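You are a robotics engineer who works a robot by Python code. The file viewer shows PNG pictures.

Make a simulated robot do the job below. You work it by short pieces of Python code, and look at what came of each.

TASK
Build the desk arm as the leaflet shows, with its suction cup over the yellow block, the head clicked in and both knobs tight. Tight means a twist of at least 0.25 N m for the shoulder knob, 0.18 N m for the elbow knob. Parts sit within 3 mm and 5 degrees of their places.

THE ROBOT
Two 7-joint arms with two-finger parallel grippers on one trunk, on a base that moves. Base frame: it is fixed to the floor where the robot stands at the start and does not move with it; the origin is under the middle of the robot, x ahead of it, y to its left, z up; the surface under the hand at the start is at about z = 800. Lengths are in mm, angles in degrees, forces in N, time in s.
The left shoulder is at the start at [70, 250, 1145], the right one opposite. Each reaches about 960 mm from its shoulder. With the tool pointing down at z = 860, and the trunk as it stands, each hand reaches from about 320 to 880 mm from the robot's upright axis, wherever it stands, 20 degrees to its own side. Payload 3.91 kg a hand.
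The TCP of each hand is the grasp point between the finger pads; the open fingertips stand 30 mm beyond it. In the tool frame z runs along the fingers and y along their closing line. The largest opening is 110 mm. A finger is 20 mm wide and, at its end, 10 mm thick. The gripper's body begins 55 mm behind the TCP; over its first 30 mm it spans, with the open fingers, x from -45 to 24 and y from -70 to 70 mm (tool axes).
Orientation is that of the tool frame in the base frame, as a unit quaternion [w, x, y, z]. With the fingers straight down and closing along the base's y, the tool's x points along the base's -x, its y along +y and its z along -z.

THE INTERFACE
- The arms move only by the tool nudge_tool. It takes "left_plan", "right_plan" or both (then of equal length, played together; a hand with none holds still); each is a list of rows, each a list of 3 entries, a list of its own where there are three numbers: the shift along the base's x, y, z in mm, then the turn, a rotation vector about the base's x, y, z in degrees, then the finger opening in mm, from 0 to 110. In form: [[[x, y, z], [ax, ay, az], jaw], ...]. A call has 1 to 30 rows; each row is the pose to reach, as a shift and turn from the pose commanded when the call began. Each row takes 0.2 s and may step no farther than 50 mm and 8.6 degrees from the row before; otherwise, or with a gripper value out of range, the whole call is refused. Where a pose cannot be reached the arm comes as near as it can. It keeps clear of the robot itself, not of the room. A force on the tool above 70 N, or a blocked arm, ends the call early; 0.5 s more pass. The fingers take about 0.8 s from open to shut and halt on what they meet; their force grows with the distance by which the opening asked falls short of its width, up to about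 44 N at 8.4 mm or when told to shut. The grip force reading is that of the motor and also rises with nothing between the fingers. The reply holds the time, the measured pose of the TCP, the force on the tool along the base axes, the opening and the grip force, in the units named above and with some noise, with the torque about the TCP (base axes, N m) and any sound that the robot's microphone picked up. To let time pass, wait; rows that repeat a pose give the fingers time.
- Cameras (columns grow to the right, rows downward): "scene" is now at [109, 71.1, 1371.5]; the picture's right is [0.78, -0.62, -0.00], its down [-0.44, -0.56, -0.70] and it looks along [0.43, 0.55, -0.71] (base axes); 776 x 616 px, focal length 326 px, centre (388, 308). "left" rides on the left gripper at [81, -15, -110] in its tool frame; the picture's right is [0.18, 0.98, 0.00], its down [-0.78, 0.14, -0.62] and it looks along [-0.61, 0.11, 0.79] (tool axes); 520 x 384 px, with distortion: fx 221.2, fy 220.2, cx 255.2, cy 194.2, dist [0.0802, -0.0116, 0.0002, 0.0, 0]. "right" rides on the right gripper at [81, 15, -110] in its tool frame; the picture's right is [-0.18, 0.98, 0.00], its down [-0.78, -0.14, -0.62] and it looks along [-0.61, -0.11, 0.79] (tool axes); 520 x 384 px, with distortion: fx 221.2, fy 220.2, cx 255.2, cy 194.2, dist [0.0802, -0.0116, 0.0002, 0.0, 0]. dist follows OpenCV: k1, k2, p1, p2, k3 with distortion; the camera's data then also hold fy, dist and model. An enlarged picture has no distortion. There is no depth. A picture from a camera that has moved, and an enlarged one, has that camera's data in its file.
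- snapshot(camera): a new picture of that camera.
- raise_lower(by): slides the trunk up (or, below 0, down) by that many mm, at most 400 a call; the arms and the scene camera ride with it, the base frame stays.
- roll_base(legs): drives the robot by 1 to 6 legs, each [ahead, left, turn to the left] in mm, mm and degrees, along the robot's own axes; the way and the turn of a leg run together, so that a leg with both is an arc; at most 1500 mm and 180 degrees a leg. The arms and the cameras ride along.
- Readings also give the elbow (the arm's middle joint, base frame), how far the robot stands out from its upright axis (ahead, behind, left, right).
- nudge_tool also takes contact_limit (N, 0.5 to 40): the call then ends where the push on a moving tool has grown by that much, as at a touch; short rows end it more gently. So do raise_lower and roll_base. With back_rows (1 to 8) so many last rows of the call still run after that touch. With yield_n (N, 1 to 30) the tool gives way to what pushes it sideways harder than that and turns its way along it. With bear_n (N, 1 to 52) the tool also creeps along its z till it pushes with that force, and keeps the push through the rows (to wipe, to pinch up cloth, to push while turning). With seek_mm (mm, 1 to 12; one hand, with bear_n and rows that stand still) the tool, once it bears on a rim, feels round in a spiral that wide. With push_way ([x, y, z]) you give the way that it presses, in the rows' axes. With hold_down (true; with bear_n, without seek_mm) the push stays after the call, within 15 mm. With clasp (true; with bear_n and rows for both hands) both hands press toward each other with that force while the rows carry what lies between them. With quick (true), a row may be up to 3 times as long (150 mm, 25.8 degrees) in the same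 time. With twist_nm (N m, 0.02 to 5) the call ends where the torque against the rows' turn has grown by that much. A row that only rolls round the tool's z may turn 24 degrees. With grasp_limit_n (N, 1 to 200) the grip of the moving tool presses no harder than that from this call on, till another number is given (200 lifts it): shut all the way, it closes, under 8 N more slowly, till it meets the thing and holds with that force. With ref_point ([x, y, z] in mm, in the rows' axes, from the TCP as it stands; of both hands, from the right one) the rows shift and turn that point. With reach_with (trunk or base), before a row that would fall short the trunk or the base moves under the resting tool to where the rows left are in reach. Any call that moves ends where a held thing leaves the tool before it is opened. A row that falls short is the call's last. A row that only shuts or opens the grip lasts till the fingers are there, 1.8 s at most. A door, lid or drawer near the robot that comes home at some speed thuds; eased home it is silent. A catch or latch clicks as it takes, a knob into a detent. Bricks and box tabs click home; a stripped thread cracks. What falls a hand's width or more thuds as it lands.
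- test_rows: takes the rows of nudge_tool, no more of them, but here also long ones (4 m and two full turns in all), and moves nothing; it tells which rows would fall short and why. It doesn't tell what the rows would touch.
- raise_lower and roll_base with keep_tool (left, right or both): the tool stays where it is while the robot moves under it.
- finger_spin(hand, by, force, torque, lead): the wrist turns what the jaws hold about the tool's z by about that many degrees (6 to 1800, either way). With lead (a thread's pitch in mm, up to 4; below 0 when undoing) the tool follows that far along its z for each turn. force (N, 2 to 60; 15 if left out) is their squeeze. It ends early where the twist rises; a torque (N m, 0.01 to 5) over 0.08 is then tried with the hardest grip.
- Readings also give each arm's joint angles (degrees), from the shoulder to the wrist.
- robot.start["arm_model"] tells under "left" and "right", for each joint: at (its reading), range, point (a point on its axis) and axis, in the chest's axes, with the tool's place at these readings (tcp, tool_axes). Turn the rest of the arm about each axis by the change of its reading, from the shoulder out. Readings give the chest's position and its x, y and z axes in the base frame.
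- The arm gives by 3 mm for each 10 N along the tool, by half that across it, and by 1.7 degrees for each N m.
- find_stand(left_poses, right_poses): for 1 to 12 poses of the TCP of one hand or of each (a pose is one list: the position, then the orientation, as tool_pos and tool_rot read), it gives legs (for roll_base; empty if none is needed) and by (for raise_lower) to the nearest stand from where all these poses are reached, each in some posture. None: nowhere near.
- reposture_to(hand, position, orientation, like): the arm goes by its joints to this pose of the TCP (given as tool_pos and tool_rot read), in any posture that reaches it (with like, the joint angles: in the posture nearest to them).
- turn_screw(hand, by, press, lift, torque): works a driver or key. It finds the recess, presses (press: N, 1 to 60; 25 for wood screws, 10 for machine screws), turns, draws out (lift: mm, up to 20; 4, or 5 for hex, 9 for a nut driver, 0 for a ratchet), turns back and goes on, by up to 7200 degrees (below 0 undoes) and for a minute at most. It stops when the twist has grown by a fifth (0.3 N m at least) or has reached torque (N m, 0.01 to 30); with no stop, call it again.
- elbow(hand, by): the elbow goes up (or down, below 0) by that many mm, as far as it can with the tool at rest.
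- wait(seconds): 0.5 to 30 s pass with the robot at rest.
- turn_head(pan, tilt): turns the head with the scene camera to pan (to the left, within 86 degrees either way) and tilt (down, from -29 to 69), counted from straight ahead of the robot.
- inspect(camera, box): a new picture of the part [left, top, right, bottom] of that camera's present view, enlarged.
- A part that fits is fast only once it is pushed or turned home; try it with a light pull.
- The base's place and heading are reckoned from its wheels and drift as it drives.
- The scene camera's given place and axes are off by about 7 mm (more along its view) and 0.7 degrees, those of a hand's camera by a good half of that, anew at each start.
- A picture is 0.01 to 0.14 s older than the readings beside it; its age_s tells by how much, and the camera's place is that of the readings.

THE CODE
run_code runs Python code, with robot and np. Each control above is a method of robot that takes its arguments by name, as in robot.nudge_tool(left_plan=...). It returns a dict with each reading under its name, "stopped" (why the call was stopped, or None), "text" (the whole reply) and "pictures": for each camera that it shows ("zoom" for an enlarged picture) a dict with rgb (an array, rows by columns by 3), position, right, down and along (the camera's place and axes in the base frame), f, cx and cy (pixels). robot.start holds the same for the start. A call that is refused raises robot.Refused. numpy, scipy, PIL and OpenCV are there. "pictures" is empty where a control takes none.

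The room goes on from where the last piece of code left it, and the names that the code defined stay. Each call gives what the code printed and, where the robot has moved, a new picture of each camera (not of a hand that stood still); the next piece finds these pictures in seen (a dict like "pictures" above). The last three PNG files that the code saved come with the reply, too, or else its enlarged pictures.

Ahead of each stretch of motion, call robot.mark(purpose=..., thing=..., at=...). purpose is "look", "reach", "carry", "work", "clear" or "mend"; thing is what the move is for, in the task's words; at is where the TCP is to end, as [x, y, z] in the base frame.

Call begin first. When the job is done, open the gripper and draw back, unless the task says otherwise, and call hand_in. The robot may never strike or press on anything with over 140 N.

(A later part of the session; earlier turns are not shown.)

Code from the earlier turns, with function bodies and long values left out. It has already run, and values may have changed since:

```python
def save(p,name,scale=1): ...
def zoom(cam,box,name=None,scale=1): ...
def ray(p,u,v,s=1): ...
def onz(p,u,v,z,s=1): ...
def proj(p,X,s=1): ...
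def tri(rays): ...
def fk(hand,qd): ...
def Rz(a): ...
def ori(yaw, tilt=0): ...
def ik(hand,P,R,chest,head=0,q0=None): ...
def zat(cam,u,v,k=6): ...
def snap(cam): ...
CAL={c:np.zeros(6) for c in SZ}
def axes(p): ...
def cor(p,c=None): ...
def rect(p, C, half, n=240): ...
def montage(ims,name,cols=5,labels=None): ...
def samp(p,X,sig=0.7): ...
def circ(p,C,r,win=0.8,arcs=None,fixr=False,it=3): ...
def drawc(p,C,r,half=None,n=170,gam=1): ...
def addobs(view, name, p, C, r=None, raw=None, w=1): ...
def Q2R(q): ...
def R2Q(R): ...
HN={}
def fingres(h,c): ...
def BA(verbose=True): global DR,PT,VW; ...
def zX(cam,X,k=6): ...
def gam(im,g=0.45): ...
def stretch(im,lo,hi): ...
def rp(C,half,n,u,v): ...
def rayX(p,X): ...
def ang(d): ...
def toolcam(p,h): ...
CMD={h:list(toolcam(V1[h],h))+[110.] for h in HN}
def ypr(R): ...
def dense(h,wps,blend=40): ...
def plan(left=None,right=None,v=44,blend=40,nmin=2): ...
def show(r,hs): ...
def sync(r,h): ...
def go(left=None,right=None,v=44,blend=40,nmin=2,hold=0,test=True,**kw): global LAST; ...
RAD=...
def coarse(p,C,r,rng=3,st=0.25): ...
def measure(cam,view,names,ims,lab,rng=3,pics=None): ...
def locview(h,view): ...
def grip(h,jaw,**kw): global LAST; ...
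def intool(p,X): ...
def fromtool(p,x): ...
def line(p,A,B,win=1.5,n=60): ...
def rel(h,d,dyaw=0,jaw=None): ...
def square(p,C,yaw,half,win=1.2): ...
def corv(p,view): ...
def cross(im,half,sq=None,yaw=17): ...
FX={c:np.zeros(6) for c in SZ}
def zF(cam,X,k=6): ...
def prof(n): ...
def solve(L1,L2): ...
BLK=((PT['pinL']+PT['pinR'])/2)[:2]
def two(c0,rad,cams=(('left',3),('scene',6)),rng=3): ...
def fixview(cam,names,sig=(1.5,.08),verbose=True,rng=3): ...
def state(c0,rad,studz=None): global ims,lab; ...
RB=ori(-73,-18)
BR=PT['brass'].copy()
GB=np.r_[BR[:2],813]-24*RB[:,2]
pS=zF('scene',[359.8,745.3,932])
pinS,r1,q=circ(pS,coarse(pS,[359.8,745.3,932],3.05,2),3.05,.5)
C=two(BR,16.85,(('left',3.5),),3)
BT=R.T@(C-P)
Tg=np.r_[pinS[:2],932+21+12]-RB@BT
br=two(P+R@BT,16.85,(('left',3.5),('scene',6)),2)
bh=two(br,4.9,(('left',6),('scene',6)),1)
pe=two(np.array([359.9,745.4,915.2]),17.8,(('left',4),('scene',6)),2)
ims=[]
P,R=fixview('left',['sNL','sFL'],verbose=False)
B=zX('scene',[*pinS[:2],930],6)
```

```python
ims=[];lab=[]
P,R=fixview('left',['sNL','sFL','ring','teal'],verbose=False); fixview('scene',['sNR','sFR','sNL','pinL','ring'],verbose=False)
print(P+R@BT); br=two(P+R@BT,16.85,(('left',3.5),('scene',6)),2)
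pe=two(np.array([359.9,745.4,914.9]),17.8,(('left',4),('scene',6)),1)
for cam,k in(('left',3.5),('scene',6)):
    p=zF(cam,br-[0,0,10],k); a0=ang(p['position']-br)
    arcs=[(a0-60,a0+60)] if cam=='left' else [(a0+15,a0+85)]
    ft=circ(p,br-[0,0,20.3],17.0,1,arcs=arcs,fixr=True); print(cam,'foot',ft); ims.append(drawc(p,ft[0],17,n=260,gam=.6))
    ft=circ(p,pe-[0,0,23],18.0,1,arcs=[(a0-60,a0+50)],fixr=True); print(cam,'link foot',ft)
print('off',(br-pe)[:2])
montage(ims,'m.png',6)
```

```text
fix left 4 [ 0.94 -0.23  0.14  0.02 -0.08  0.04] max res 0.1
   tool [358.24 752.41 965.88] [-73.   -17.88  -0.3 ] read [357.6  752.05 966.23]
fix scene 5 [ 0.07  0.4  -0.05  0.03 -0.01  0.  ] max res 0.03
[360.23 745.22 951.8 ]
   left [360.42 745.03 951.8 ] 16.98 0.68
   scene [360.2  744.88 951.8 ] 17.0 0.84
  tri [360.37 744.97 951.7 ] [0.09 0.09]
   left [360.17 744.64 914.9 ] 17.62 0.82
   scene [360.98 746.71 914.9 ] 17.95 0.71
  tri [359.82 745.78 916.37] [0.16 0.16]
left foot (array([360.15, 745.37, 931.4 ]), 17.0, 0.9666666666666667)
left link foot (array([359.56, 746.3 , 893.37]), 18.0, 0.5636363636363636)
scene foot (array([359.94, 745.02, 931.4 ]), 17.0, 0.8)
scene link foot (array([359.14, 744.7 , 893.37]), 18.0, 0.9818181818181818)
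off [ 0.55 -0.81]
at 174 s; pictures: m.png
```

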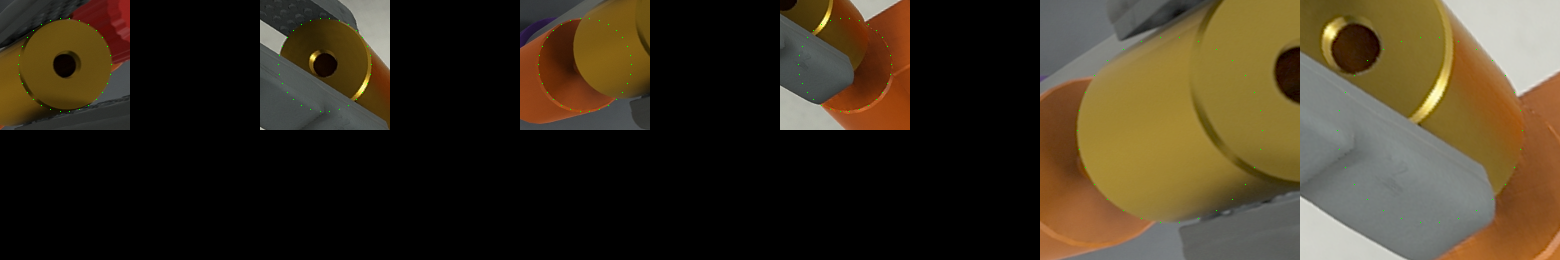

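```python
CMD['left'][0]=P
r=go(left=[rel('left',[-.15,.7,0.1]),rel('left',[-.15,.7,-17.3])],v=2,blend=.2,test=False,contact_limit=6)
ims=[];lab=[]
P,R=fixview('left',['sNL','sFL','ring','teal'],verbose=False); print(P+R@BT)
B=zX('scene',[*pinS[:2],930],6); montage([B['rgb'][100:500,100:700]]+ims,'m.png')
```

```text
left pos [357.7 752.6 951.5] ypr [-72.74 -17.81  -0.32] F [ 0.  -0.2 -0.2] M [-0.01  0.01  0.03] w 33.5 g 26.7  cmd [357.4  752.14 950.21] [-73.04 -17.92  -0.22] q [ 62.  79. -61. 131.  94. -78. -23.]
t 177.5 stopped: stopped in row 13 (left hand): the force on the tool changed by as much as was asked; the commanded pose now lies on the row's line, as far along as the tool got ["left joints allow a turn about the tool's z of: [150.0, -190.0]", "stopped in row 13 (left hand): the force on the tool changed by as much as was asked; the commanded pose now lies on the row's line, as far along as the tool got"]
fix left 4 [ 1.34  0.65 -0.71  0.02 -0.01 -0.08] max res 0.11
   tool [358.5  752.97 951.03] [-72.98 -17.92  -0.3 ] read [357.4  752.14 950.21]
[360.5  745.77 936.96]
at 177 s; pictures: scene, left, m.png
```

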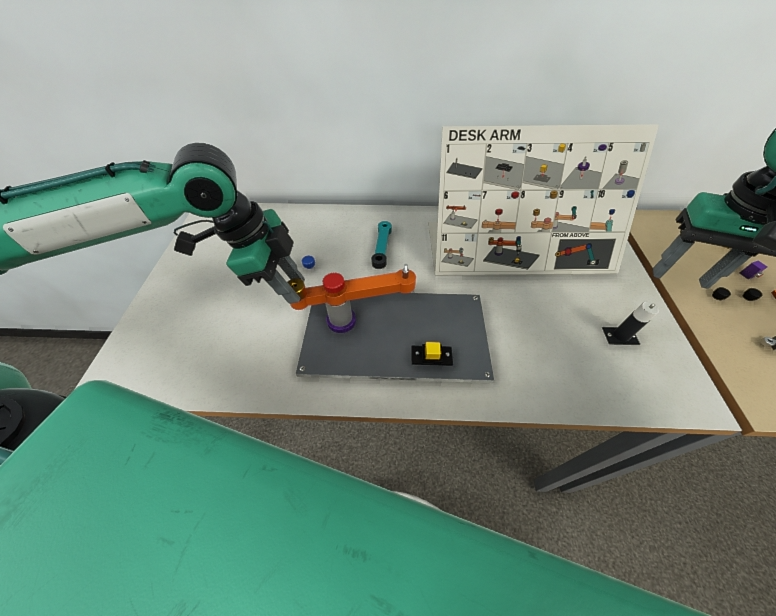

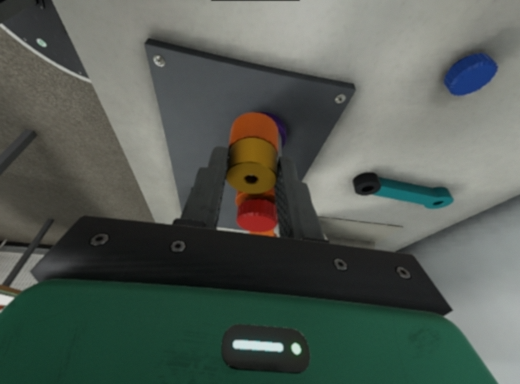

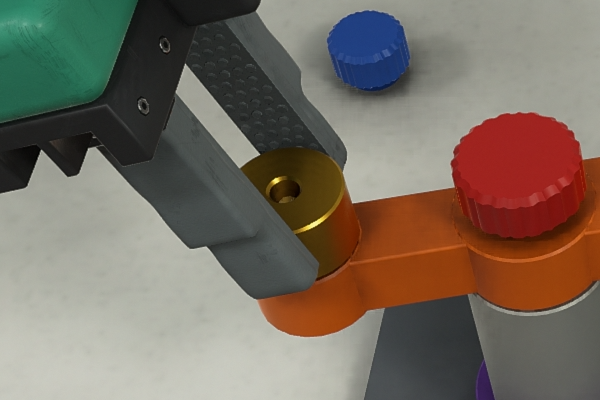

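```python
CMD['left'][0]=P
robot.mark(purpose='clear',thing='brass counterweight (step 8)',at=(P-70*RB[:,2]).tolist())
r=grip('left',50)
yt=ang(PT['ring']-PT['teal']); dt=Rz(yt)@[1,0,0]; GT=np.r_[PT['teal'][:2],834]+58*dt; print(yt,GT)
robot.mark(purpose='reach',thing='teal forearm (step 9)',at=GT.tolist())
r=go(left=[(P-75*RB[:,2],),([520,725,1005],ori(-130,-6)),(GT+[0,0,110],ori(yt),46),(GT+[0,0,40],)],blend=45,v=42)
ims=[];lab=[]
measure('left','left10',['teal','ring'],ims,lab,3)
P,R=fixview('left',['teal','ring'],verbose=False); print(GT-P)
fixview('scene',['sNR','sFR','sNL','pinL'],verbose=False)
pS=zF('scene',[462,578,945.5]); stS,r1,q=circ(pS,coarse(pS,[462,578,945.5],2.03,2),2.03,.5); print('stud scene',stS,r1,q); studray=rayX(pS,stS)
en=two(np.array([461.5,577.7,914.5]),19.75,(('scene',6),),2)
bb=two(np.array([360,745.6,936]),16.9,(('scene',6),),2)
montage(ims,'m.png')
```

```text
left pos [357.7 752.7 951.6] ypr [-72.72 -17.88  -0.42] F [-0.5 -0.2 -0.4] M [ 0.02 -0.01 -0.01] w 50.2 g 0.1  cmd [358.5  752.97 951.03] [-73.04 -17.92  -0.22] q [ 62.  79. -61. 131.  94. -78. -23.]
t 178.0 stopped: None ["left joints allow a turn about the tool's z of: [150.0, -190.0]"]
-166.92383035105544 [642.93 690.8  834.  ]
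left pos [642.6 690.1 874.1] ypr [-166.67    0.01   -0.11] F [-0.1  0.3  0.4] M [-0.01 -0.01  0.03] w 47.0 g 0.1  cmd [642.93 690.8  874.  ] [-166.92    0.      0.  ] q [  75.   34.  -76.   74.   76.  -92. -129.]
t 182.2 stopped: None ["left joints allow a turn about the tool's z of: [40.0, -310.0]"]
left teal [-1.2   1.15] 17.93 1.0
left ring [-0.69  1.24] 17.88 0.91
fix left 2 [ 1.46 -0.16 -0.98  0.    0.01  0.01] max res 0.01
   tool [642.86 689.91 874.33] [-166.86    0.1    -0.02] read [641.6  690.97 873.65]
[  0.07   0.89 -40.33]
fix scene 4 [-0.03  0.13  0.01  0.01  0.    0.  ] max res 0.05
stud scene [462.02 577.87 945.5 ] 2.146873771132219 0.7666666666666667
   scene [461.35 577.73 914.5 ] 19.85 0.91
   scene [360.99 746.1  936.  ] 16.98 0.91
at 182 s; pictures: scene, left, m.png
```

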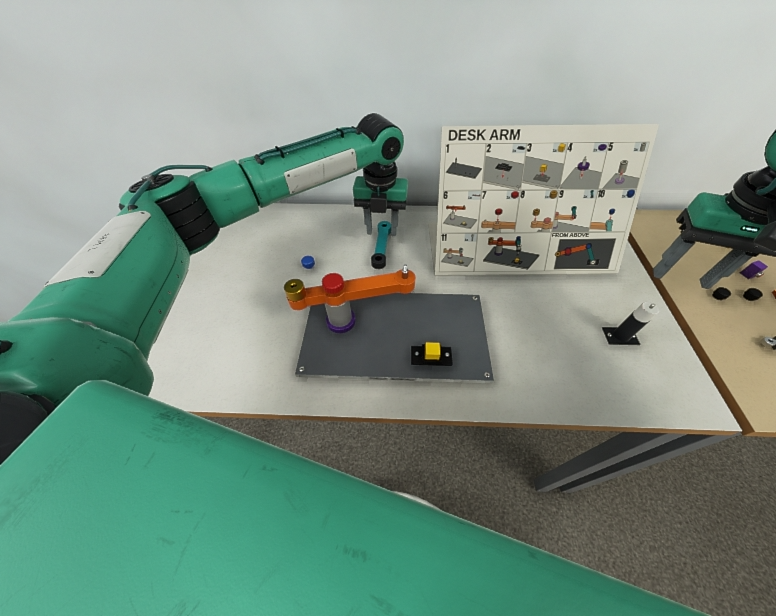

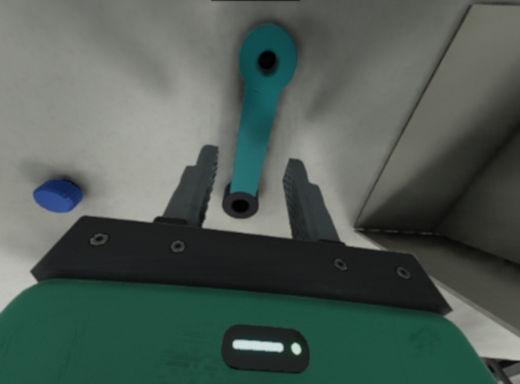

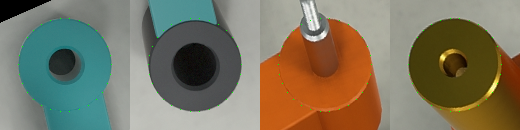

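```python
CMD['left'][0]=P
r=go(left=[(GT,None,42)],v=20,test=False)
r=grip('left',0,grasp_limit_n=35)
ims=[];lab=[]
P,R=fixview('left',['blue'],sig=(1,.05),verbose=False); fixview('scene',['sNR','sFR','sNL','pinL'],verbose=False)
th=two(PT['teal'],17.95,(('left',3),),2); rg=two(PT['ring'],17.9,(('scene',6),),2); TT=R.T@(th-P); print(TT,R.T@(rg-P),ang(rg-th))
EL=np.array([461.3,577.7]); A2=ang(BLK-EL); print(A2)
yl=ypr(R)[0]; assert abs(ang(rg-th)-yl)<1
CMD['left'][:2]=P,R
Rt=Rz(A2-yl)@R; Tg=np.r_[EL,971]-Rt@TT
robot.mark(purpose='carry',thing='teal forearm (step 9)',at=(Tg-[0,0,38]).tolist())
r=go(left=[rel('left',[0,0,90]),(Tg+[130,95,30],Rz(-14)@Rt),(Tg+[0,0,30],Rt),(Tg,)],blend=50,v=38)
B=zX('scene',[430,540,950],3); montage([B['rgb'][100:500,100:700]]+ims,'m.png')
```

```text
left pos [643.5 692.  833.5] ypr [-166.67   -0.1    -0.13] F [-0.6  0.6  1.3] M [0.01 0.02 0.01] w 43.2 g 0.1  cmd [642.93 690.8  834.  ] [-166.92    0.      0.  ] q [  72.   33.  -77.   72.   75.  -88. -130.]
t 183.3 stopped: None ["left joints allow a turn about the tool's z of: [40.0, -310.0]"]
left pos [643.6 692.3 833.8] ypr [-166.67   -0.24    0.09] F [-0.6  0.4  0.8] M [ 0.05 -0.05  0.  ] w 23.2 g 33.1  cmd [642.93 690.8  834.  ] [-166.92    0.      0.  ] q [  72.   33.  -76.   72.   75.  -88. -130.]
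t 184.6 stopped: None ["left joints allow a turn about the tool's z of: [40.0, -310.0]"]
fix left 1 [-0.95 -0.79 -0.79  0.   -0.01  0.01] max res 0.01
   tool [641.89 692.09 833.46] [-166.93   -0.17   -0.04] read [641.26 690.74 833.33]
fix scene 4 [ 0.05  0.13 -0.2   0.01 -0.01  0.01] max res 0.05
   left [697.66 705.27 819.03] 17.84 1.0
   scene [581.91 677.65 819.36] 17.91 0.88
[57.34 -0.21 14.26] [-61.65   0.51  14.28] -166.57809440971428
-136.06558395912808
left pos [419.3 536.8 986.4] ypr [-135.84   -0.13   -0.3 ] F [-0.7  0.  -1.4] M [-0.01 -0.02  0.  ] w 23.2 g 33.5  cmd [420.19 537.78 985.43] [-136.07   -0.17   -0.04] q [ 86.  33. -80. 116.  90. -99. -54.]
t 188.1 stopped: None ["left joints allow a turn about the tool's z of: [110.0, -220.0]"]
at 188 s; pictures: scene, left, m.png
```

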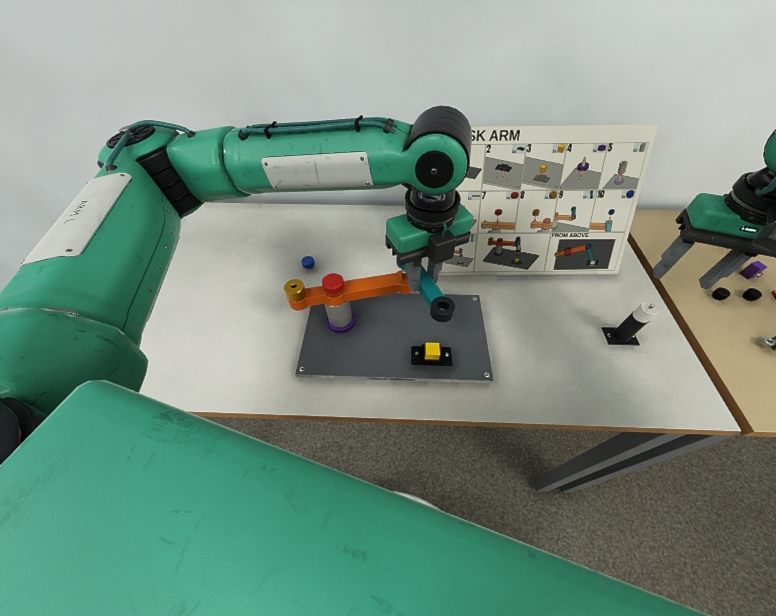

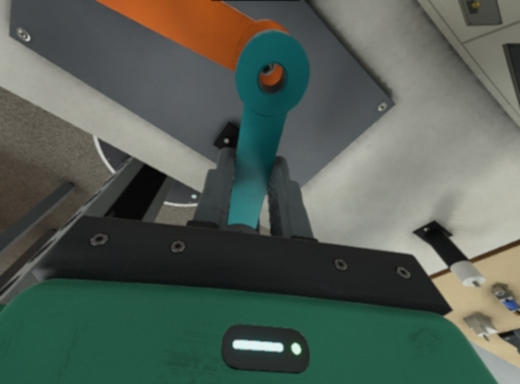

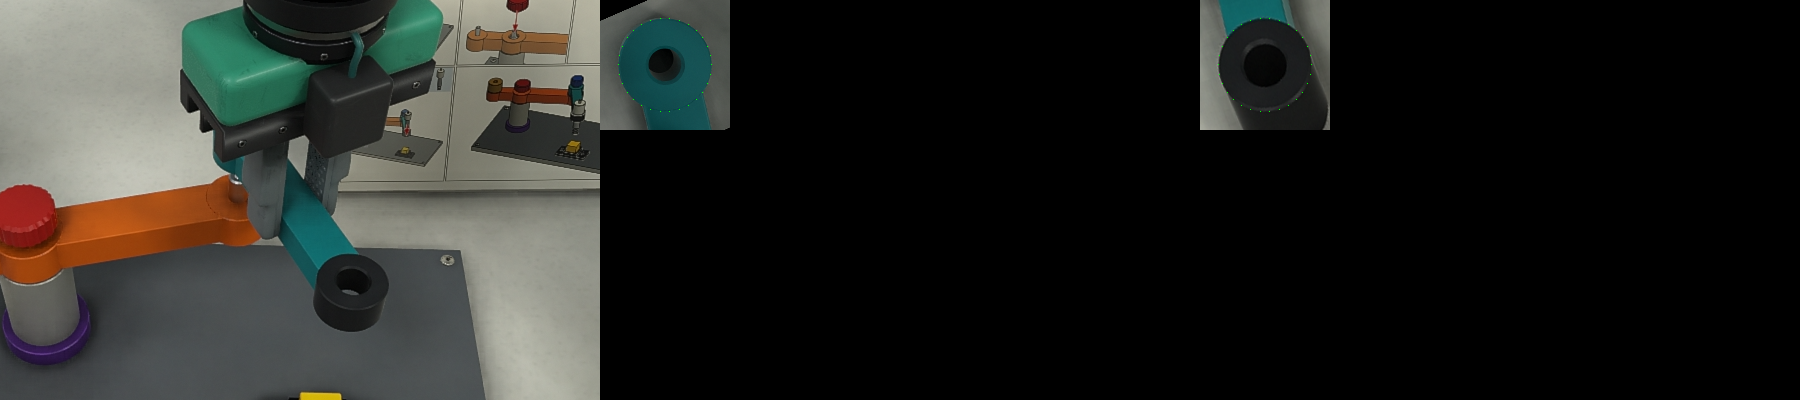

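```python
ims=[];lab=[]
camT=HN['left'][0]+HN['left'][1]@CAL['left'][:3]; TT=camT+(TT-camT)*17.95/17.84; print(TT)
P,R=fixview('left',['sNL','sFR','pinL','stL']); fixview('scene',['sNR','sFR','sNL','pinL','pinR'],verbose=False)
p=zF('left',[*EL,946.2]); C,r1,q=circ(p,coarse(p,[*EL,946.2],2.03,2),2.03,.4); ims.append(drawc(p,C,r1,n=260,gam=.6)); print(C,r1,q)
ST2,e=tri([studray,rayX(p,C)]); print('stud',ST2,e)
th=two(P+R@TT,17.95,(('left',3),),2); rg0=P+R@(TT+[-120,0,-.3]); print(rg0); rg=two(rg0,17.9,(('scene',6),),2)
print('off',(th-ST2)[:2],'ang',ang(rg-th),ang(BLK-ST2[:2]),'len',np.linalg.norm(rg-th),np.linalg.norm(BLK-ST2[:2]),'socket-block',rg[:2]-BLK)
B=zF('scene',[*BLK,830]); print('block',square(B,[*BLK,842.2],17,12.4),BLK)
montage(ims,'m.png')
```

```text
[57.21 -0.14 15.01]
   left sNL [-1.49  0.42] 4.62 0.87
   left sFR [-1.54  0.2 ] 4.83 1.0
   left pinL [-1.51  0.31] 2.08 1.0
   left stL [-1.73 -0.01] 3.34 0.71
fix left 3 [ 1.25 -0.51 -0.34  0.    0.03 -0.01] max res 0.01
   tool [420.78 536.21 985.58] [-136.     -0.13   -0.2 ] read [419.34 536.48 985.64]
fix scene 5 [-0.09  0.04  0.03  0.01  0.01 -0.  ] max res 0.03
[460.69 577.78 946.2 ] 1.965241988704819 0.9166666666666666
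stud [460.78 577.7  946.71] [0.16914778128422106, 0.169147781284291]
   left [461.76 576.08 970.45] 17.92 0.99
[375.47 492.7  971.02]
   scene [375.45 492.55 971.02] 17.89 0.94
off [ 0.98 -1.62] ang -135.9393413573502 -135.8930534831398 len 120.1202908677204 119.38030184810395 socket-block [ 0.39 -2.06]
block (array([375.09, 494.96, 842.2 ]), array([[12.56, 12.29, 12.8 , 12.14],
       [ 0.21, -0.16, -0.1 ,  0.3 ],
       [ 0.83,  0.98,  0.85,  1.  ]])) [375.06 494.61]
at 188 s; pictures: m.png
```

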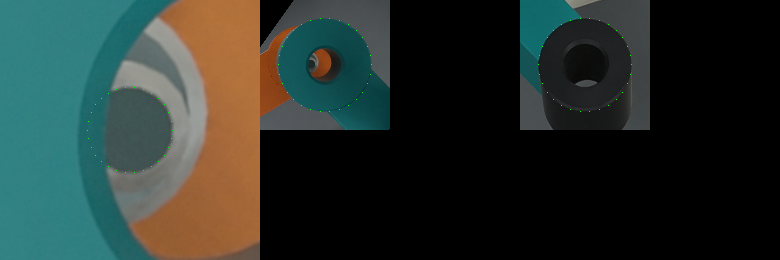

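```python
CMD['left'][0]=P
PT['stud2']=ST2; RAD['stud2']=2.0
r=go(left=[rel('left',[-1.0,1.65,-3],.05),rel('left',[-1.0,1.65,-14],.05)],v=5,blend=1,test=False,contact_limit=5)
P,R=fixview('left',['sFR','pinL','stud2'],verbose=False); e=(P+R@TT-ST2)[:2]; print(e,P+R@TT)
if np.abs(e).max()<1.5 and not r['stopped']:
    r=go(left=[rel('left',[-e[0],-e[1],-2]),rel('left',[-e[0],-e[1],932.6-(P+R@TT)[2]])],v=4,blend=.5,test=False,contact_limit=6)
ims=[];lab=[]
P,R=fixview('left',['sFR','stud2'],verbose=False); fixview('scene',['sNR','sFR','sNL','pinL','pinR'],verbose=False)
th=two(P+R@TT,17.95,(('left',3),),2); rg0=P+R@(TT+[-120,0,-.3]); print(rg0); rg=two(rg0,17.9,(('scene',6),),2)
print('off',(th-ST2)[:2],'ang',ang(rg-th),'socket-block',rg[:2]-BLK)
B=zX('scene',[430,540,920],3); montage([B['rgb'][100:500,100:700],np.vstack(ims)],'m.png')
```

```text
left pos [419.3 537.4 970.8] ypr [-135.84   -0.13   -0.3 ] F [-0.9  0.  -0.7] M [-0.02  0.    0.01] w 23.2 g 32.8  cmd [419.78 537.86 971.58] [-136.02   -0.17   -0.04] q [ 84.  34. -80. 116.  89. -98. -54.]
t 189.5 stopped: None ["left joints allow a turn about the tool's z of: [110.0, -220.0]"]
fix left 2 [-0.46  0.   -0.02  0.06  0.05 -0.05] max res 0.03
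   tool [420.42 537.87 971.62] [-135.95   -0.2    -0.33] read [420.63 537.55 971.69]
[0.57 0.07] [461.35 577.77 956.42]
left pos [418.9 537.6 950.6] ypr [-135.84    0.19   -0.17] F [-0.9  0.6  5.4] M [ 0.13 -0.17 -0.02] w 23.2 g 33.3  cmd [419.21 537.79 947.77] [-136.02   -0.17   -0.04] q [ 82.  34. -82. 116.  86. -96. -54.]
t 191.7 stopped: None ["left joints allow a turn about the tool's z of: [110.0, -230.0]"]
fix left 2 [ 1.68  0.45  0.16  0.04  0.04 -0.03] max res 0.02
   tool [420.1  537.51 949.75] [-136.      0.24   -0.21] read [418.87 538.85 949.67]
fix scene 5 [-0.12  0.17 -0.1   0.01  0.01 -0.01] max res 0.06
   left [461.13 577.48 934.98] 17.93 0.96
[374.84 494.08 934.78]
   scene [374.59 493.97 934.78] 17.91 0.93
off [ 0.35 -0.22] ang -136.0204514202426 socket-block [-0.46 -0.64]
at 192 s; pictures: scene, left, m.png
```

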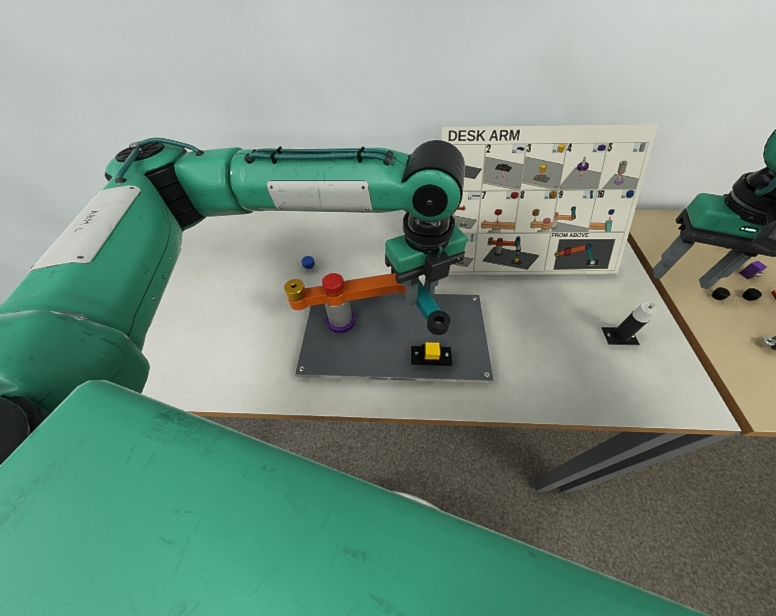

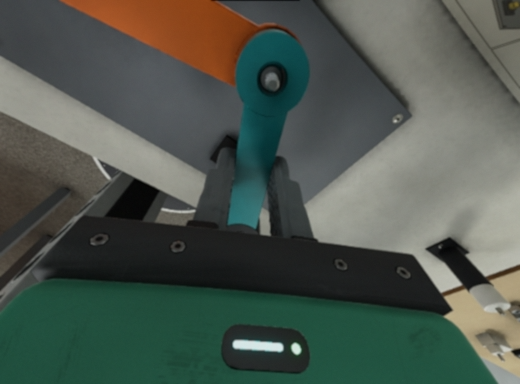

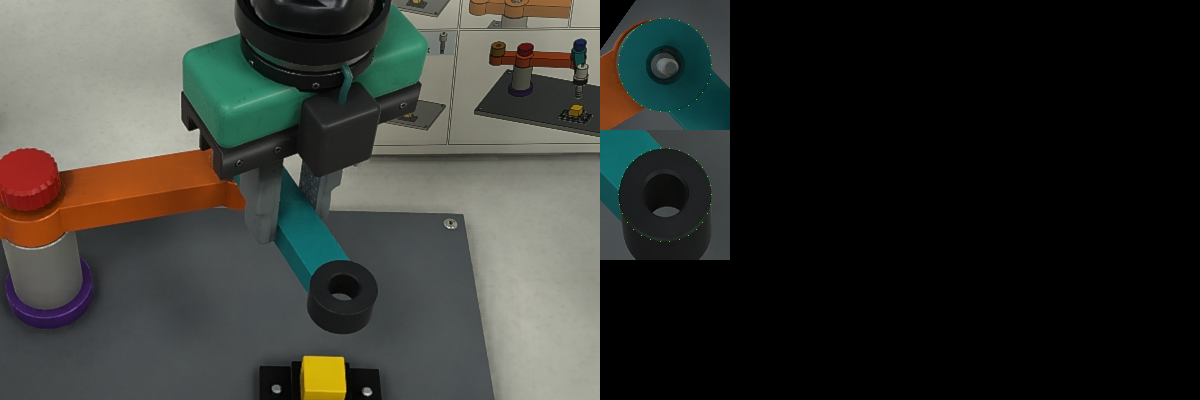

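```python
CMD['left'][0]=P-[0,0,1.8]
robot.mark(purpose='clear',thing='teal forearm (step 9)',at=[420,537,1010])
r=grip('left',40)
BL=PT['blue'].copy()
robot.mark(purpose='reach',thing='blue elbow knob (step 10)',at=[*BL[:2],838])
r=go(left=[rel('left',[0,0,75]),([505,770,1005],ori(-85),48),([*BL[:2],940],ori(-70),50),([*BL[:2],868],)],blend=40,v=42)
ims=[];lab=[]
P,R=toolcam(snap('left'),'left'); FX['left']=np.zeros(6); C=two(BL,12.95,(('left',4),),4); dB=C-P; print(dB)
fixview('scene',['sNR','sFR','sNL','pinL'],verbose=False)
th=two(np.r_[ST2[:2],935],17.95,(('scene',6),),2); rg=two(np.r_[BLK,930],17.9,(('scene',6),),5); print(ang(rg-th),np.linalg.norm(rg-th))
two(ST2,2.03,(('scene',6),),1.5)
B=zX('scene',[430,540,920],3); montage([B['rgb'][100:500,100:700],np.vstack(ims)],'m.png')
```

```text
left pos [421.3 538.  950.5] ypr [-135.85    0.28   -0.38] F [-0.5  0.8  0.8] M [-0.03 -0.02  0.  ] w 40.3 g 0.1  cmd [420.1  537.51 947.95] [-136.02   -0.17   -0.04] q [ 82.  34. -82. 116.  86. -97. -54.]
t 192.7 stopped: None ["left joints allow a turn about the tool's z of: [110.0, -230.0]"]
left pos [522.1 833.  868.1] ypr [-69.8    0.2    0.28] F [ 0.8 -0.9  0.4] M [ 0.01 -0.01  0.01] w 48.9 g 0.0  cmd [522.92 831.12 868.  ] [-70.   0.   0.] q [ 74.  61. -81.  97.  81. -86. -34.]
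t 196.3 stopped: None ["left joints allow a turn about the tool's z of: [130.0, -200.0]"]
   left [522.41 830.13 822.12] 13.18 0.54
[  0.82  -1.23 -45.46]
fix scene 4 [ 0.01  0.24 -0.06  0.01  0.    0.  ] max res 0.02
   scene [461.89 577.9  935.  ] 18.15 0.67
   scene [373.59 493.82 930.  ] 17.99 0.62
-136.40460466560813 122.02739505957227
   scene [461.05 577.67 946.71] 2.06 0.87
at 196 s; pictures: scene, left, m.png
```

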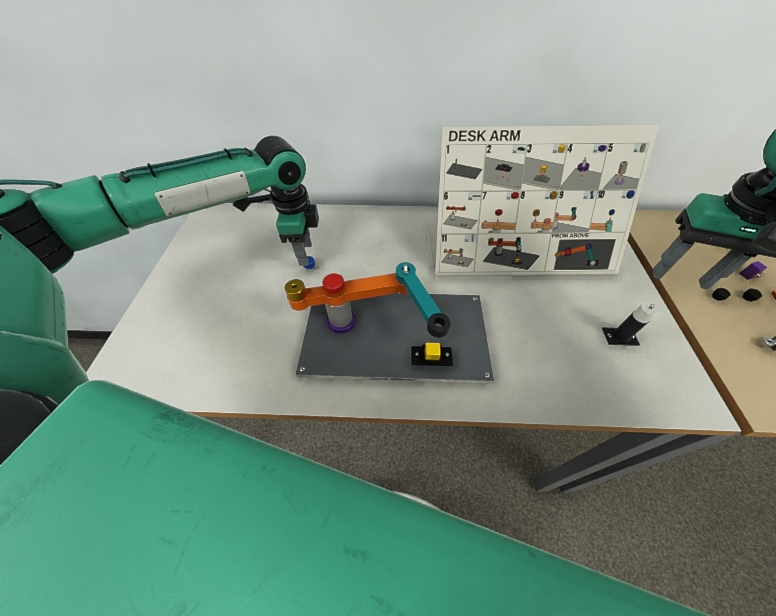

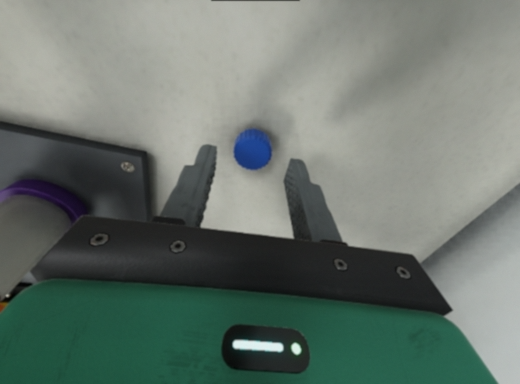

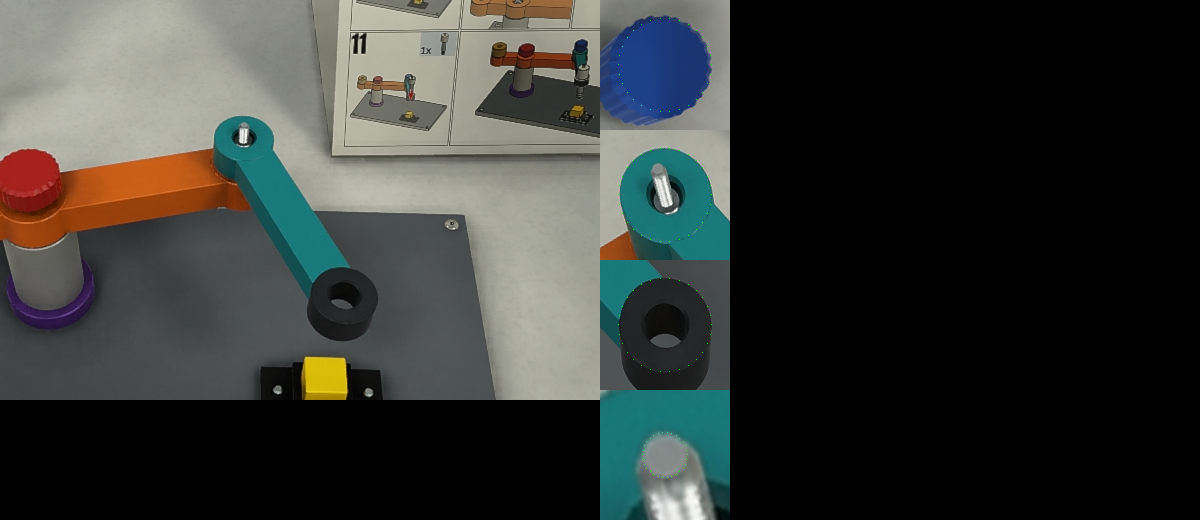

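```python
r=go(left=[rel('left',[dB[0],dB[1],-29.2],0,44)],v=14,test=False)
r=grip('left',0,grasp_limit_n=25)
ims=[];lab=[]
P,R=fixview('left',['sFL'],sig=(1,.05),verbose=False); C=two(BL,12.95,(('left',4),),3); KT=R.T@(C-P); print(P,ypr(R),KT); CMD['left'][0]=P
EL=np.array([460.95,577.68])
Rt=ori(12); Tg=np.r_[EL,946.6+21.8+6]-Rt@KT
robot.mark(purpose='carry',thing='blue elbow knob (step 10)',at=(Tg-[0,0,14]).tolist())
r=go(left=[rel('left',[0,0,90]),(Tg+[30,120,30],ori(-20)),(Tg+[0,0,30],Rt),(Tg,)],blend=50,v=40)
B=zX('scene',[*EL,960],6); montage([B['rgb'][100:500,100:700]]+ims,'m.png')
```

```text
left pos [522.5 832.1 838.7] ypr [-69.8    0.13   0.19] F [-0.4 -0.5  0.2] M [ 0.01  0.04 -0.05] w 45.2 g 0.2  cmd [523.74 829.89 838.8 ] [-70.   0.   0.] q [ 71.  60. -81.  96.  80. -83. -34.]
t 197.4 stopped: None ["left joints allow a turn about the tool's z of: [130.0, -210.0]"]
left pos [522.5 832.  838.5] ypr [-69.8    0.19  -0.13] F [-0.1 -0.1  0.2] M [ 0.05  0.   -0.02] w 28.9 g 25.6  cmd [523.74 829.89 838.8 ] [-70.   0.   0.] q [ 71.  60. -81.  96.  80. -83. -34.]
t 198.7 stopped: None ["left joints allow a turn about the tool's z of: [130.0, -210.0]"]
fix left 1 [ 0.13  0.42  0.1  -0.    0.   -0.  ] max res 0.0
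   tool [522.56 831.56 838.98] [-70.08   0.06  -0.06] read [522.24 831.83 838.79]
   left [522.59 831.16 822.12] 12.86 0.69
[522.56 831.56 838.98] [-70.08   0.06  -0.06] [-0.4  -0.09 16.86]
left pos [460.5 576.9 991.6] ypr [12.29 -0.01  0.11] F [ 0.2 -0.4 -0.4] M [-0.02  0.    0.01] w 28.9 g 25.7  cmd [460.54 577.68 991.26] [12.  0.  0.] q [ 86.  38. -79. 111.  90. -99.  85.]
t 202.7 stopped: None ["left joints allow a turn about the tool's z of: [250.0, -80.0]"]
at 203 s; pictures: scene, left, m.png
```

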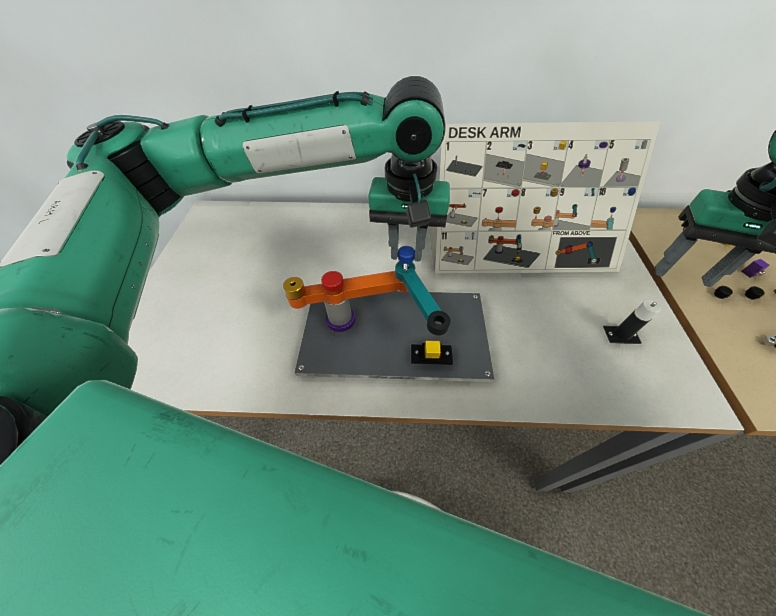

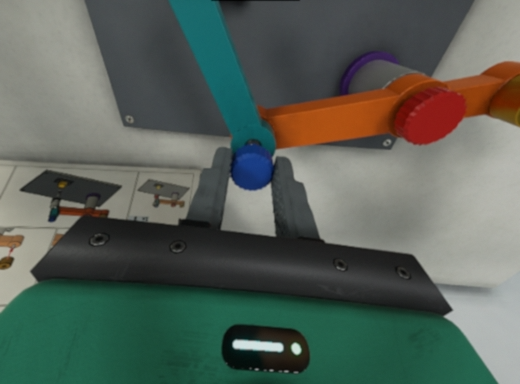

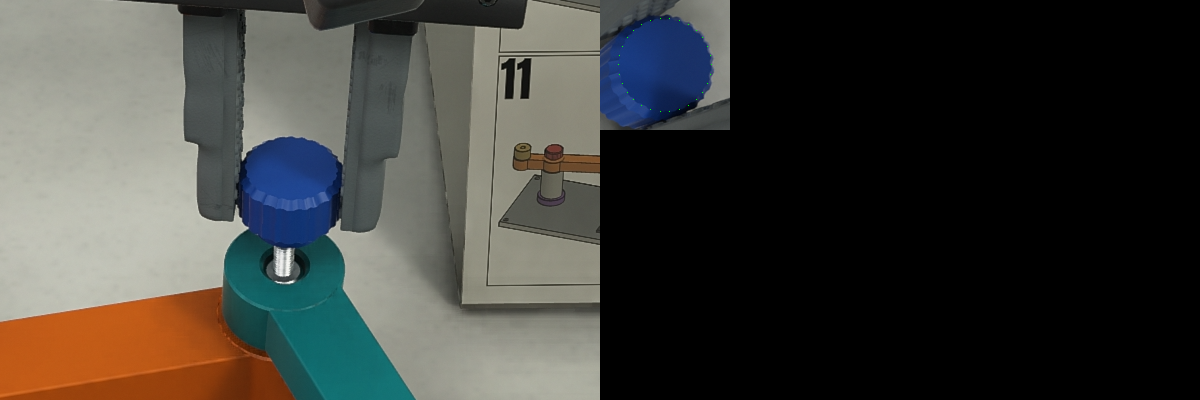

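```python
print(r['chest position'],r['chest axes'])
P,R=fixview('left',['sFR','sFL','ringP'],verbose=False); print('knob by hand',P+R@KT,(P+R@KT)[:2]-EL)
r=go(left=[rel('left',[0,0,-3.5])],v=2,test=False)
print(r['chest position'],r['chest axes'])
ims=[];lab=[]
P,R=fixview('left',['sFR','sFL','ringP'],verbose=False); e1=(P+R@KT)[:2]-EL; print('knob by hand',P+R@KT,e1)
fixview('scene',['sNR','sFR','sNL','pinL'],verbose=False)
kn=two(P+R@KT,12.9,(('left',4),('scene',6)),1.5); e2=kn[:2]-EL; print('off',e2)
e=(e1+e2)/2
if np.abs(e1-e2).max()<.6:
    r=go(left=[rel('left',[-e[0],-e[1],-.7]),rel('left',[-e[0],-e[1],-14])],v=2,blend=.3,test=False,contact_limit=4)
    P,R=fixview('left',['sFR','ringP'],verbose=False); print('knob by hand',P+R@KT,(P+R@KT)[:2]-EL)
B=zX('scene',[*EL,950],6); montage([B['rgb'][100:500,100:700],np.vstack(ims)],'m.png')
```

```text
[-61.7, 441.4, 1139.7] [[1.0, 0.0026, -0.0042], [-0.0026, 1.0, 0.0005], [0.0042, -0.0005, 1.0]]
fix left 3 [-1.15 -0.32 -0.09  0.05 -0.06  0.05] max res 0.17
   tool [461.37 576.99 991.03] [11.96  0.05  0.07] read [461.24 578.34 991.22]
knob by hand [461.77 577.   974.17] [ 0.82 -0.68]
left pos [461.7 576.8 987. ] ypr [12.29 -0.01  0.11] F [ 0.2 -0.3  0.4] M [0.01 0.02 0.03] w 28.9 g 25.0  cmd [460.54 577.68 987.76] [12.  0.  0.] q [ 86.  38. -79. 111.  90. -99.  85.]
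t 203.9 stopped: None ["left joints allow a turn about the tool's z of: [250.0, -80.0]"]
[-61.7, 441.5, 1139.7] [[1.0, 0.0027, -0.0042], [-0.0027, 1.0, 0.0005], [0.0042, -0.0005, 1.0]]
fix left 3 [ 0.41  0.28  2.4   0.06 -0.06 -0.01] max res 0.24
   tool [461.98 577.13 987.15] [11.9   0.1   0.03] read [460.63 576.27 988.96]
knob by hand [462.36 577.13 970.29] [ 1.41 -0.55]
fix scene 4 [-0.06  0.1  -0.09  0.    0.01 -0.  ] max res 0.02
   left [462.66 577.13 970.29] 12.98 0.63
   scene [462.32 577.01 970.29] 12.87 0.64
  tri [463.16 577.28 969.47] [0.04 0.04]
off [ 2.21 -0.4 ]
at 204 s; pictures: scene, left, m.png
```

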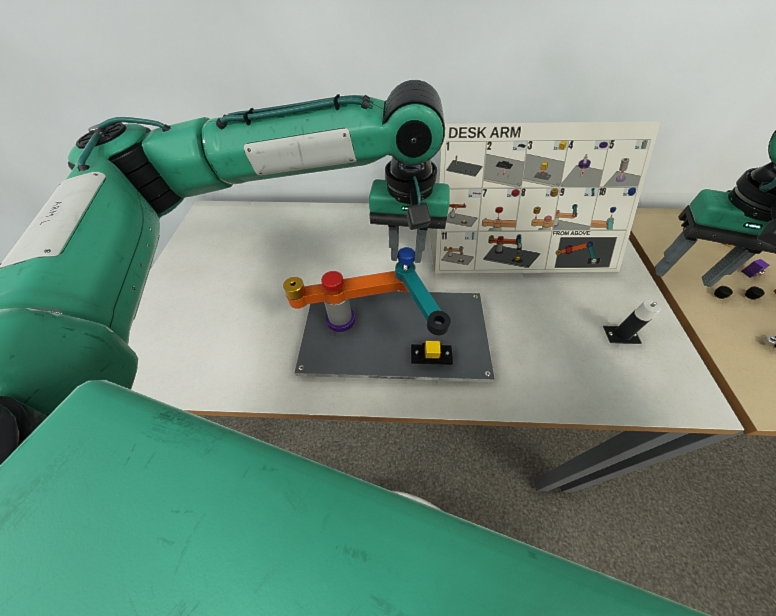

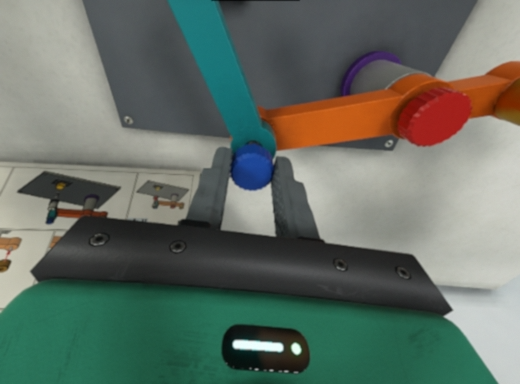

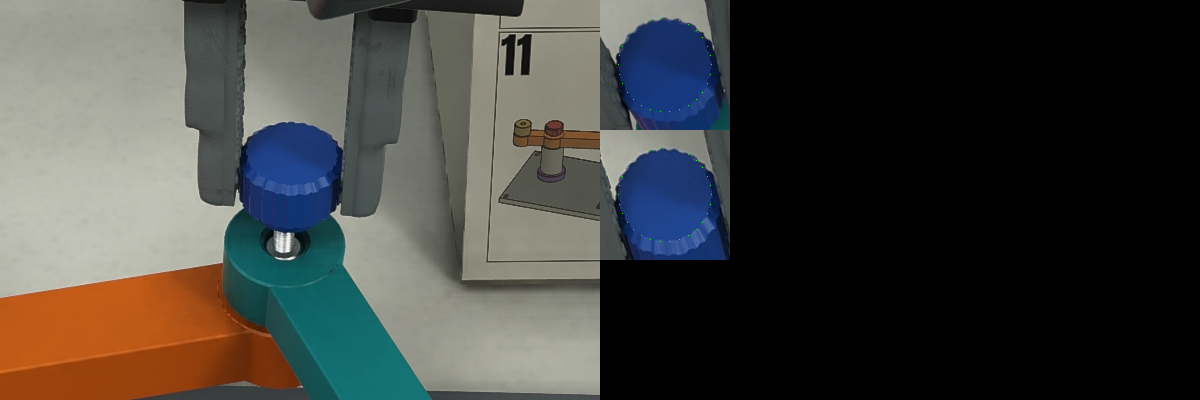

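```python
r=go(left=[rel('left',[-1.5,.55,-.6]),rel('left',[-1.5,.55,-14])],v=1.6,blend=.3,test=False,contact_limit=4)
P,R=fixview('left',['sFR','sFL','ringP'],verbose=True); print('knob by hand',P+R@KT,(P+R@KT)[:2]-EL)
B=zX('scene',[*EL,950],6); montage([B['rgb'][100:500,100:700]],'m.png')
```

```text
left pos [461.  577.9 978.5] ypr [12.29 -0.11 -0.01] F [ 0.2 -0.8  0.4] M [0.01 0.   0.05] w 28.8 g 25.6  cmd [461.31 578.04 978.27] [11.99 -0.11  0.05] q [ 85.  38. -80. 111.  89. -98.  85.]
t 206.5 stopped: stopped in row 10 (left hand): the force on the tool changed by as much as was asked; the commanded pose now lies on the row's line, as far along as the tool got ["left joints allow a turn about the tool's z of: [250.0, -90.0]", "stopped in row 10 (left hand): the force on the tool changed by as much as was asked; the commanded pose now lies on the row's line, as far along as the tool got"]
   left sFR [1.74 0.36] 4.86 1.0
   left sFL [1.35 1.15] 4.87 1.0
   left ringP [0.9  0.65] 28.95 0.93
fix left 3 [ 0.26 -1.05 -0.14  0.08 -0.06  0.03] max res 0.18
   tool [460.27 577.74 977.62] [11.93 -0.04  0.01] read [461.31 578.04 978.27]
knob by hand [460.7  577.74 960.76] [-0.25  0.06]
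at 206 s; pictures: scene, left, m.png
```

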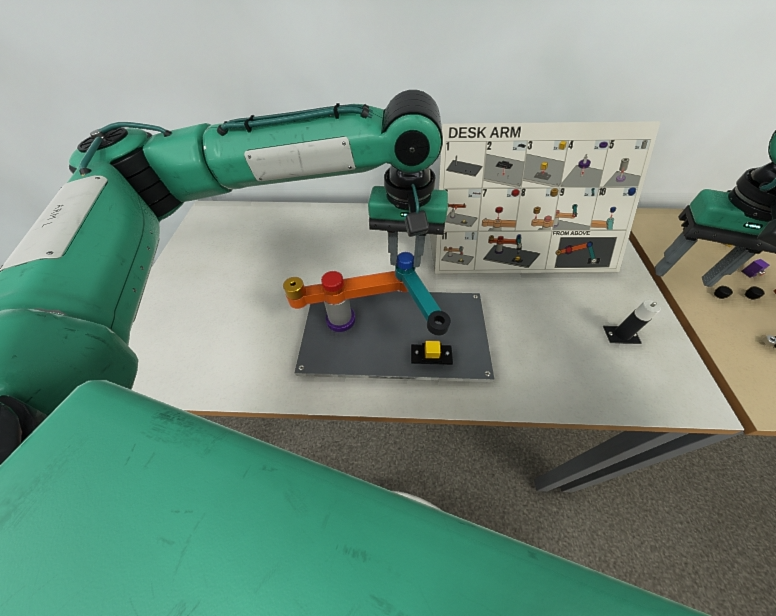

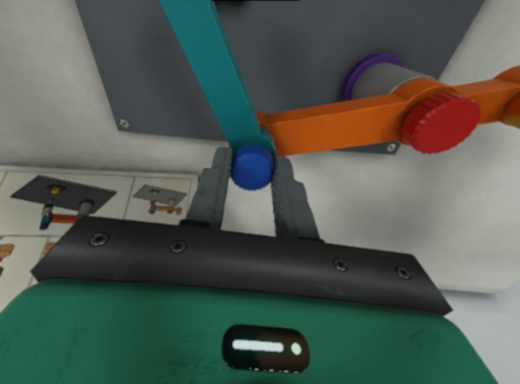

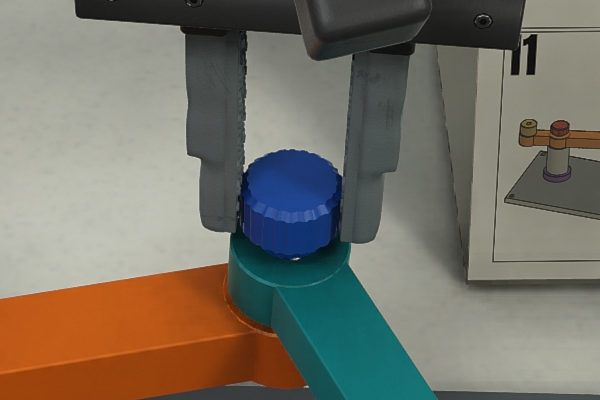

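```python
robot.mark(purpose='work',thing='blue elbow knob (step 10)',at=[*EL,974])
n=6
r=robot.nudge_tool(left_plan=[[[0,0,-.4-.33*(i+1)/n],[0,0,-120*(i+1)/n],0] for i in range(n)],twist_nm=0.18); sync(r,'left'); show(r,['left'])
if not r['stopped']:
    r=robot.finger_spin(hand='left',by=720,lead=1.0,force=12); sync(r,'left'); CMD['left'][2]=r['left_width']; show(r,['left'])
ims=[];lab=[]
p=state(np.r_[EL,958.5],12.9)
rg=two(np.r_[BLK,930],17.9,(('scene',6),),5)
B=zX('scene',[430,540,920],3); montage([B['rgb'][100:500,100:700]]+ims,'m.png')
```

```text
left pos [460.4 578.8 976.8] ypr [-107.66    0.12    0.23] F [5.6 2.3 0. ] M [ 0.02 -0.07  0.03] w 28.8 g 25.7  cmd [460.74 577.13 976.79] [-107.81    0.17    0.12] q [ 86.  38. -80. 111.  89. -98. -34.]
t 208.1 stopped: None ["left joints allow a turn about the tool's z of: [130.0, -210.0]"]
left pos [459.  578.3 974.6] ypr [-108.48    0.63    0.31] F [ 0.2  0.1 -0.1] M [ 0.    0.02 -0.02] w 45.3 g 0.1  cmd [458.93 577.26 975.77] [-108.75    0.48    0.14] q [  72.   34.  -63.  112.   80. -111.  -36.]
t 238.9 stopped: None ['fingers rolled: 720.0', 'strokes: 6']
fix scene 4 [-0.05  0.15  0.03  0.01  0.01  0.  ] max res 0.03
knob top z 958.24 side 0.42 0.675
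   scene [376.33 494.39 930.  ] 18.1 0.83
at 239 s; pictures: scene, left, m.png
```

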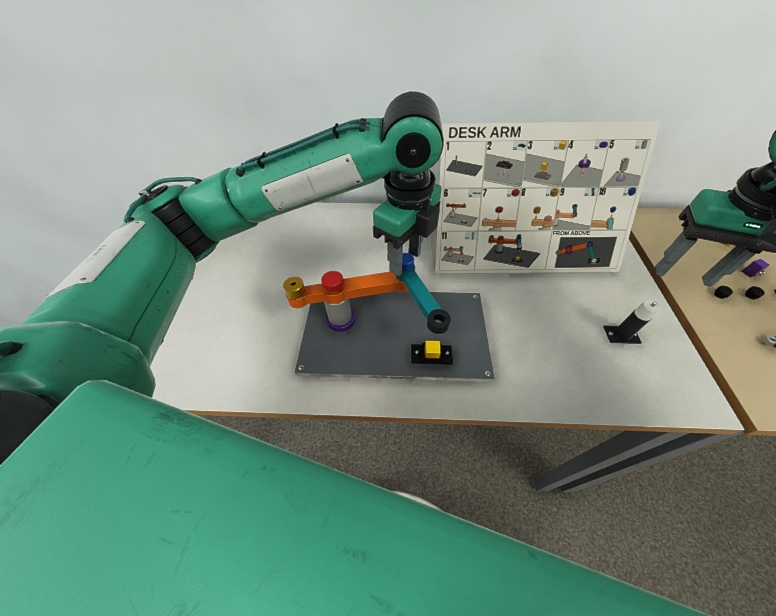

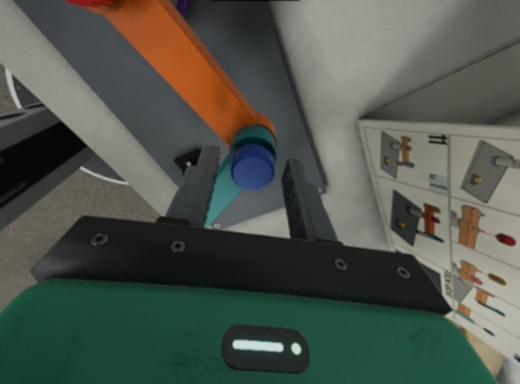

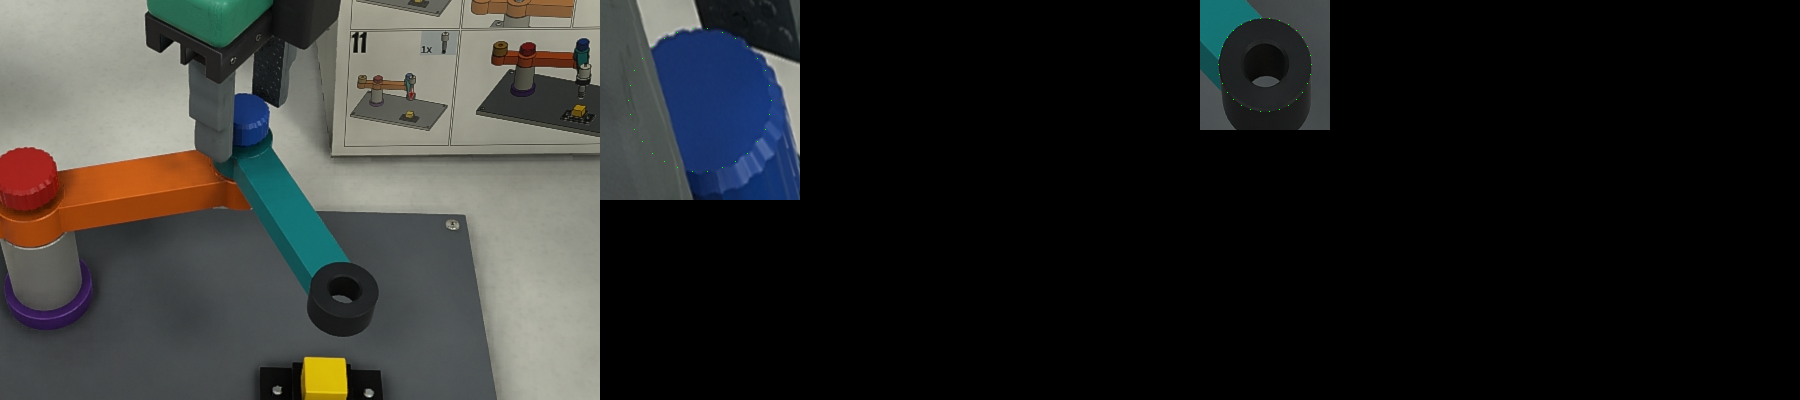

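```python
ims=[];lab=[]
bb=two(np.array([361,746.1,936]),16.95,(('scene',6),),2)
assert np.linalg.norm(bb[:2]-[361,746.1])<.6
r=robot.finger_spin(hand='left',by=720,lead=1.0,force=12); sync(r,'left'); CMD['left'][2]=r['left_width']; show(r,['left'])
p=state(np.r_[EL,957],12.9)
rg=two(np.r_[BLK,934.3],17.9,(('scene',6),),5)
bb=two(np.array([361,746.1,936]),16.95,(('scene',6),),2)
B=zX('scene',[430,540,920],3); montage([B['rgb'][100:500,100:700],ims[1]],'m.png')
```

```text
scene [361.15 746.12 936.  ] 17.0 0.94
left pos [459.7 575.8 976.7] ypr [-73.42   0.36   0.87] F [ 0.6  0.5 -0.4] M [-0.02  0.   -0.02] w 45.4 g 0.1  cmd [459.78 576.17 976.17] [-73.55   0.34   0.89] q [  68.   32.  -58.  112.   78. -115.   -2.]
t 265.5 stopped: it turns too hard, or the strokes slip, at about 0.43 N m ['fingers rolled: 264.0', 'strokes: 6', 'stopped: it turns too hard, or the strokes slip, at about 0.43 N m']
fix scene 3 [-0.05  0.01 -0.23 -0.    0.   -0.  ] max res 0.0
knob top z 951.86 side 2.42 0.6
   scene [375.14 494.66 934.3 ] 17.94 0.98
   scene [361.17 746.27 936.  ] 16.98 0.89
at 266 s; pictures: scene, left, m.png
```

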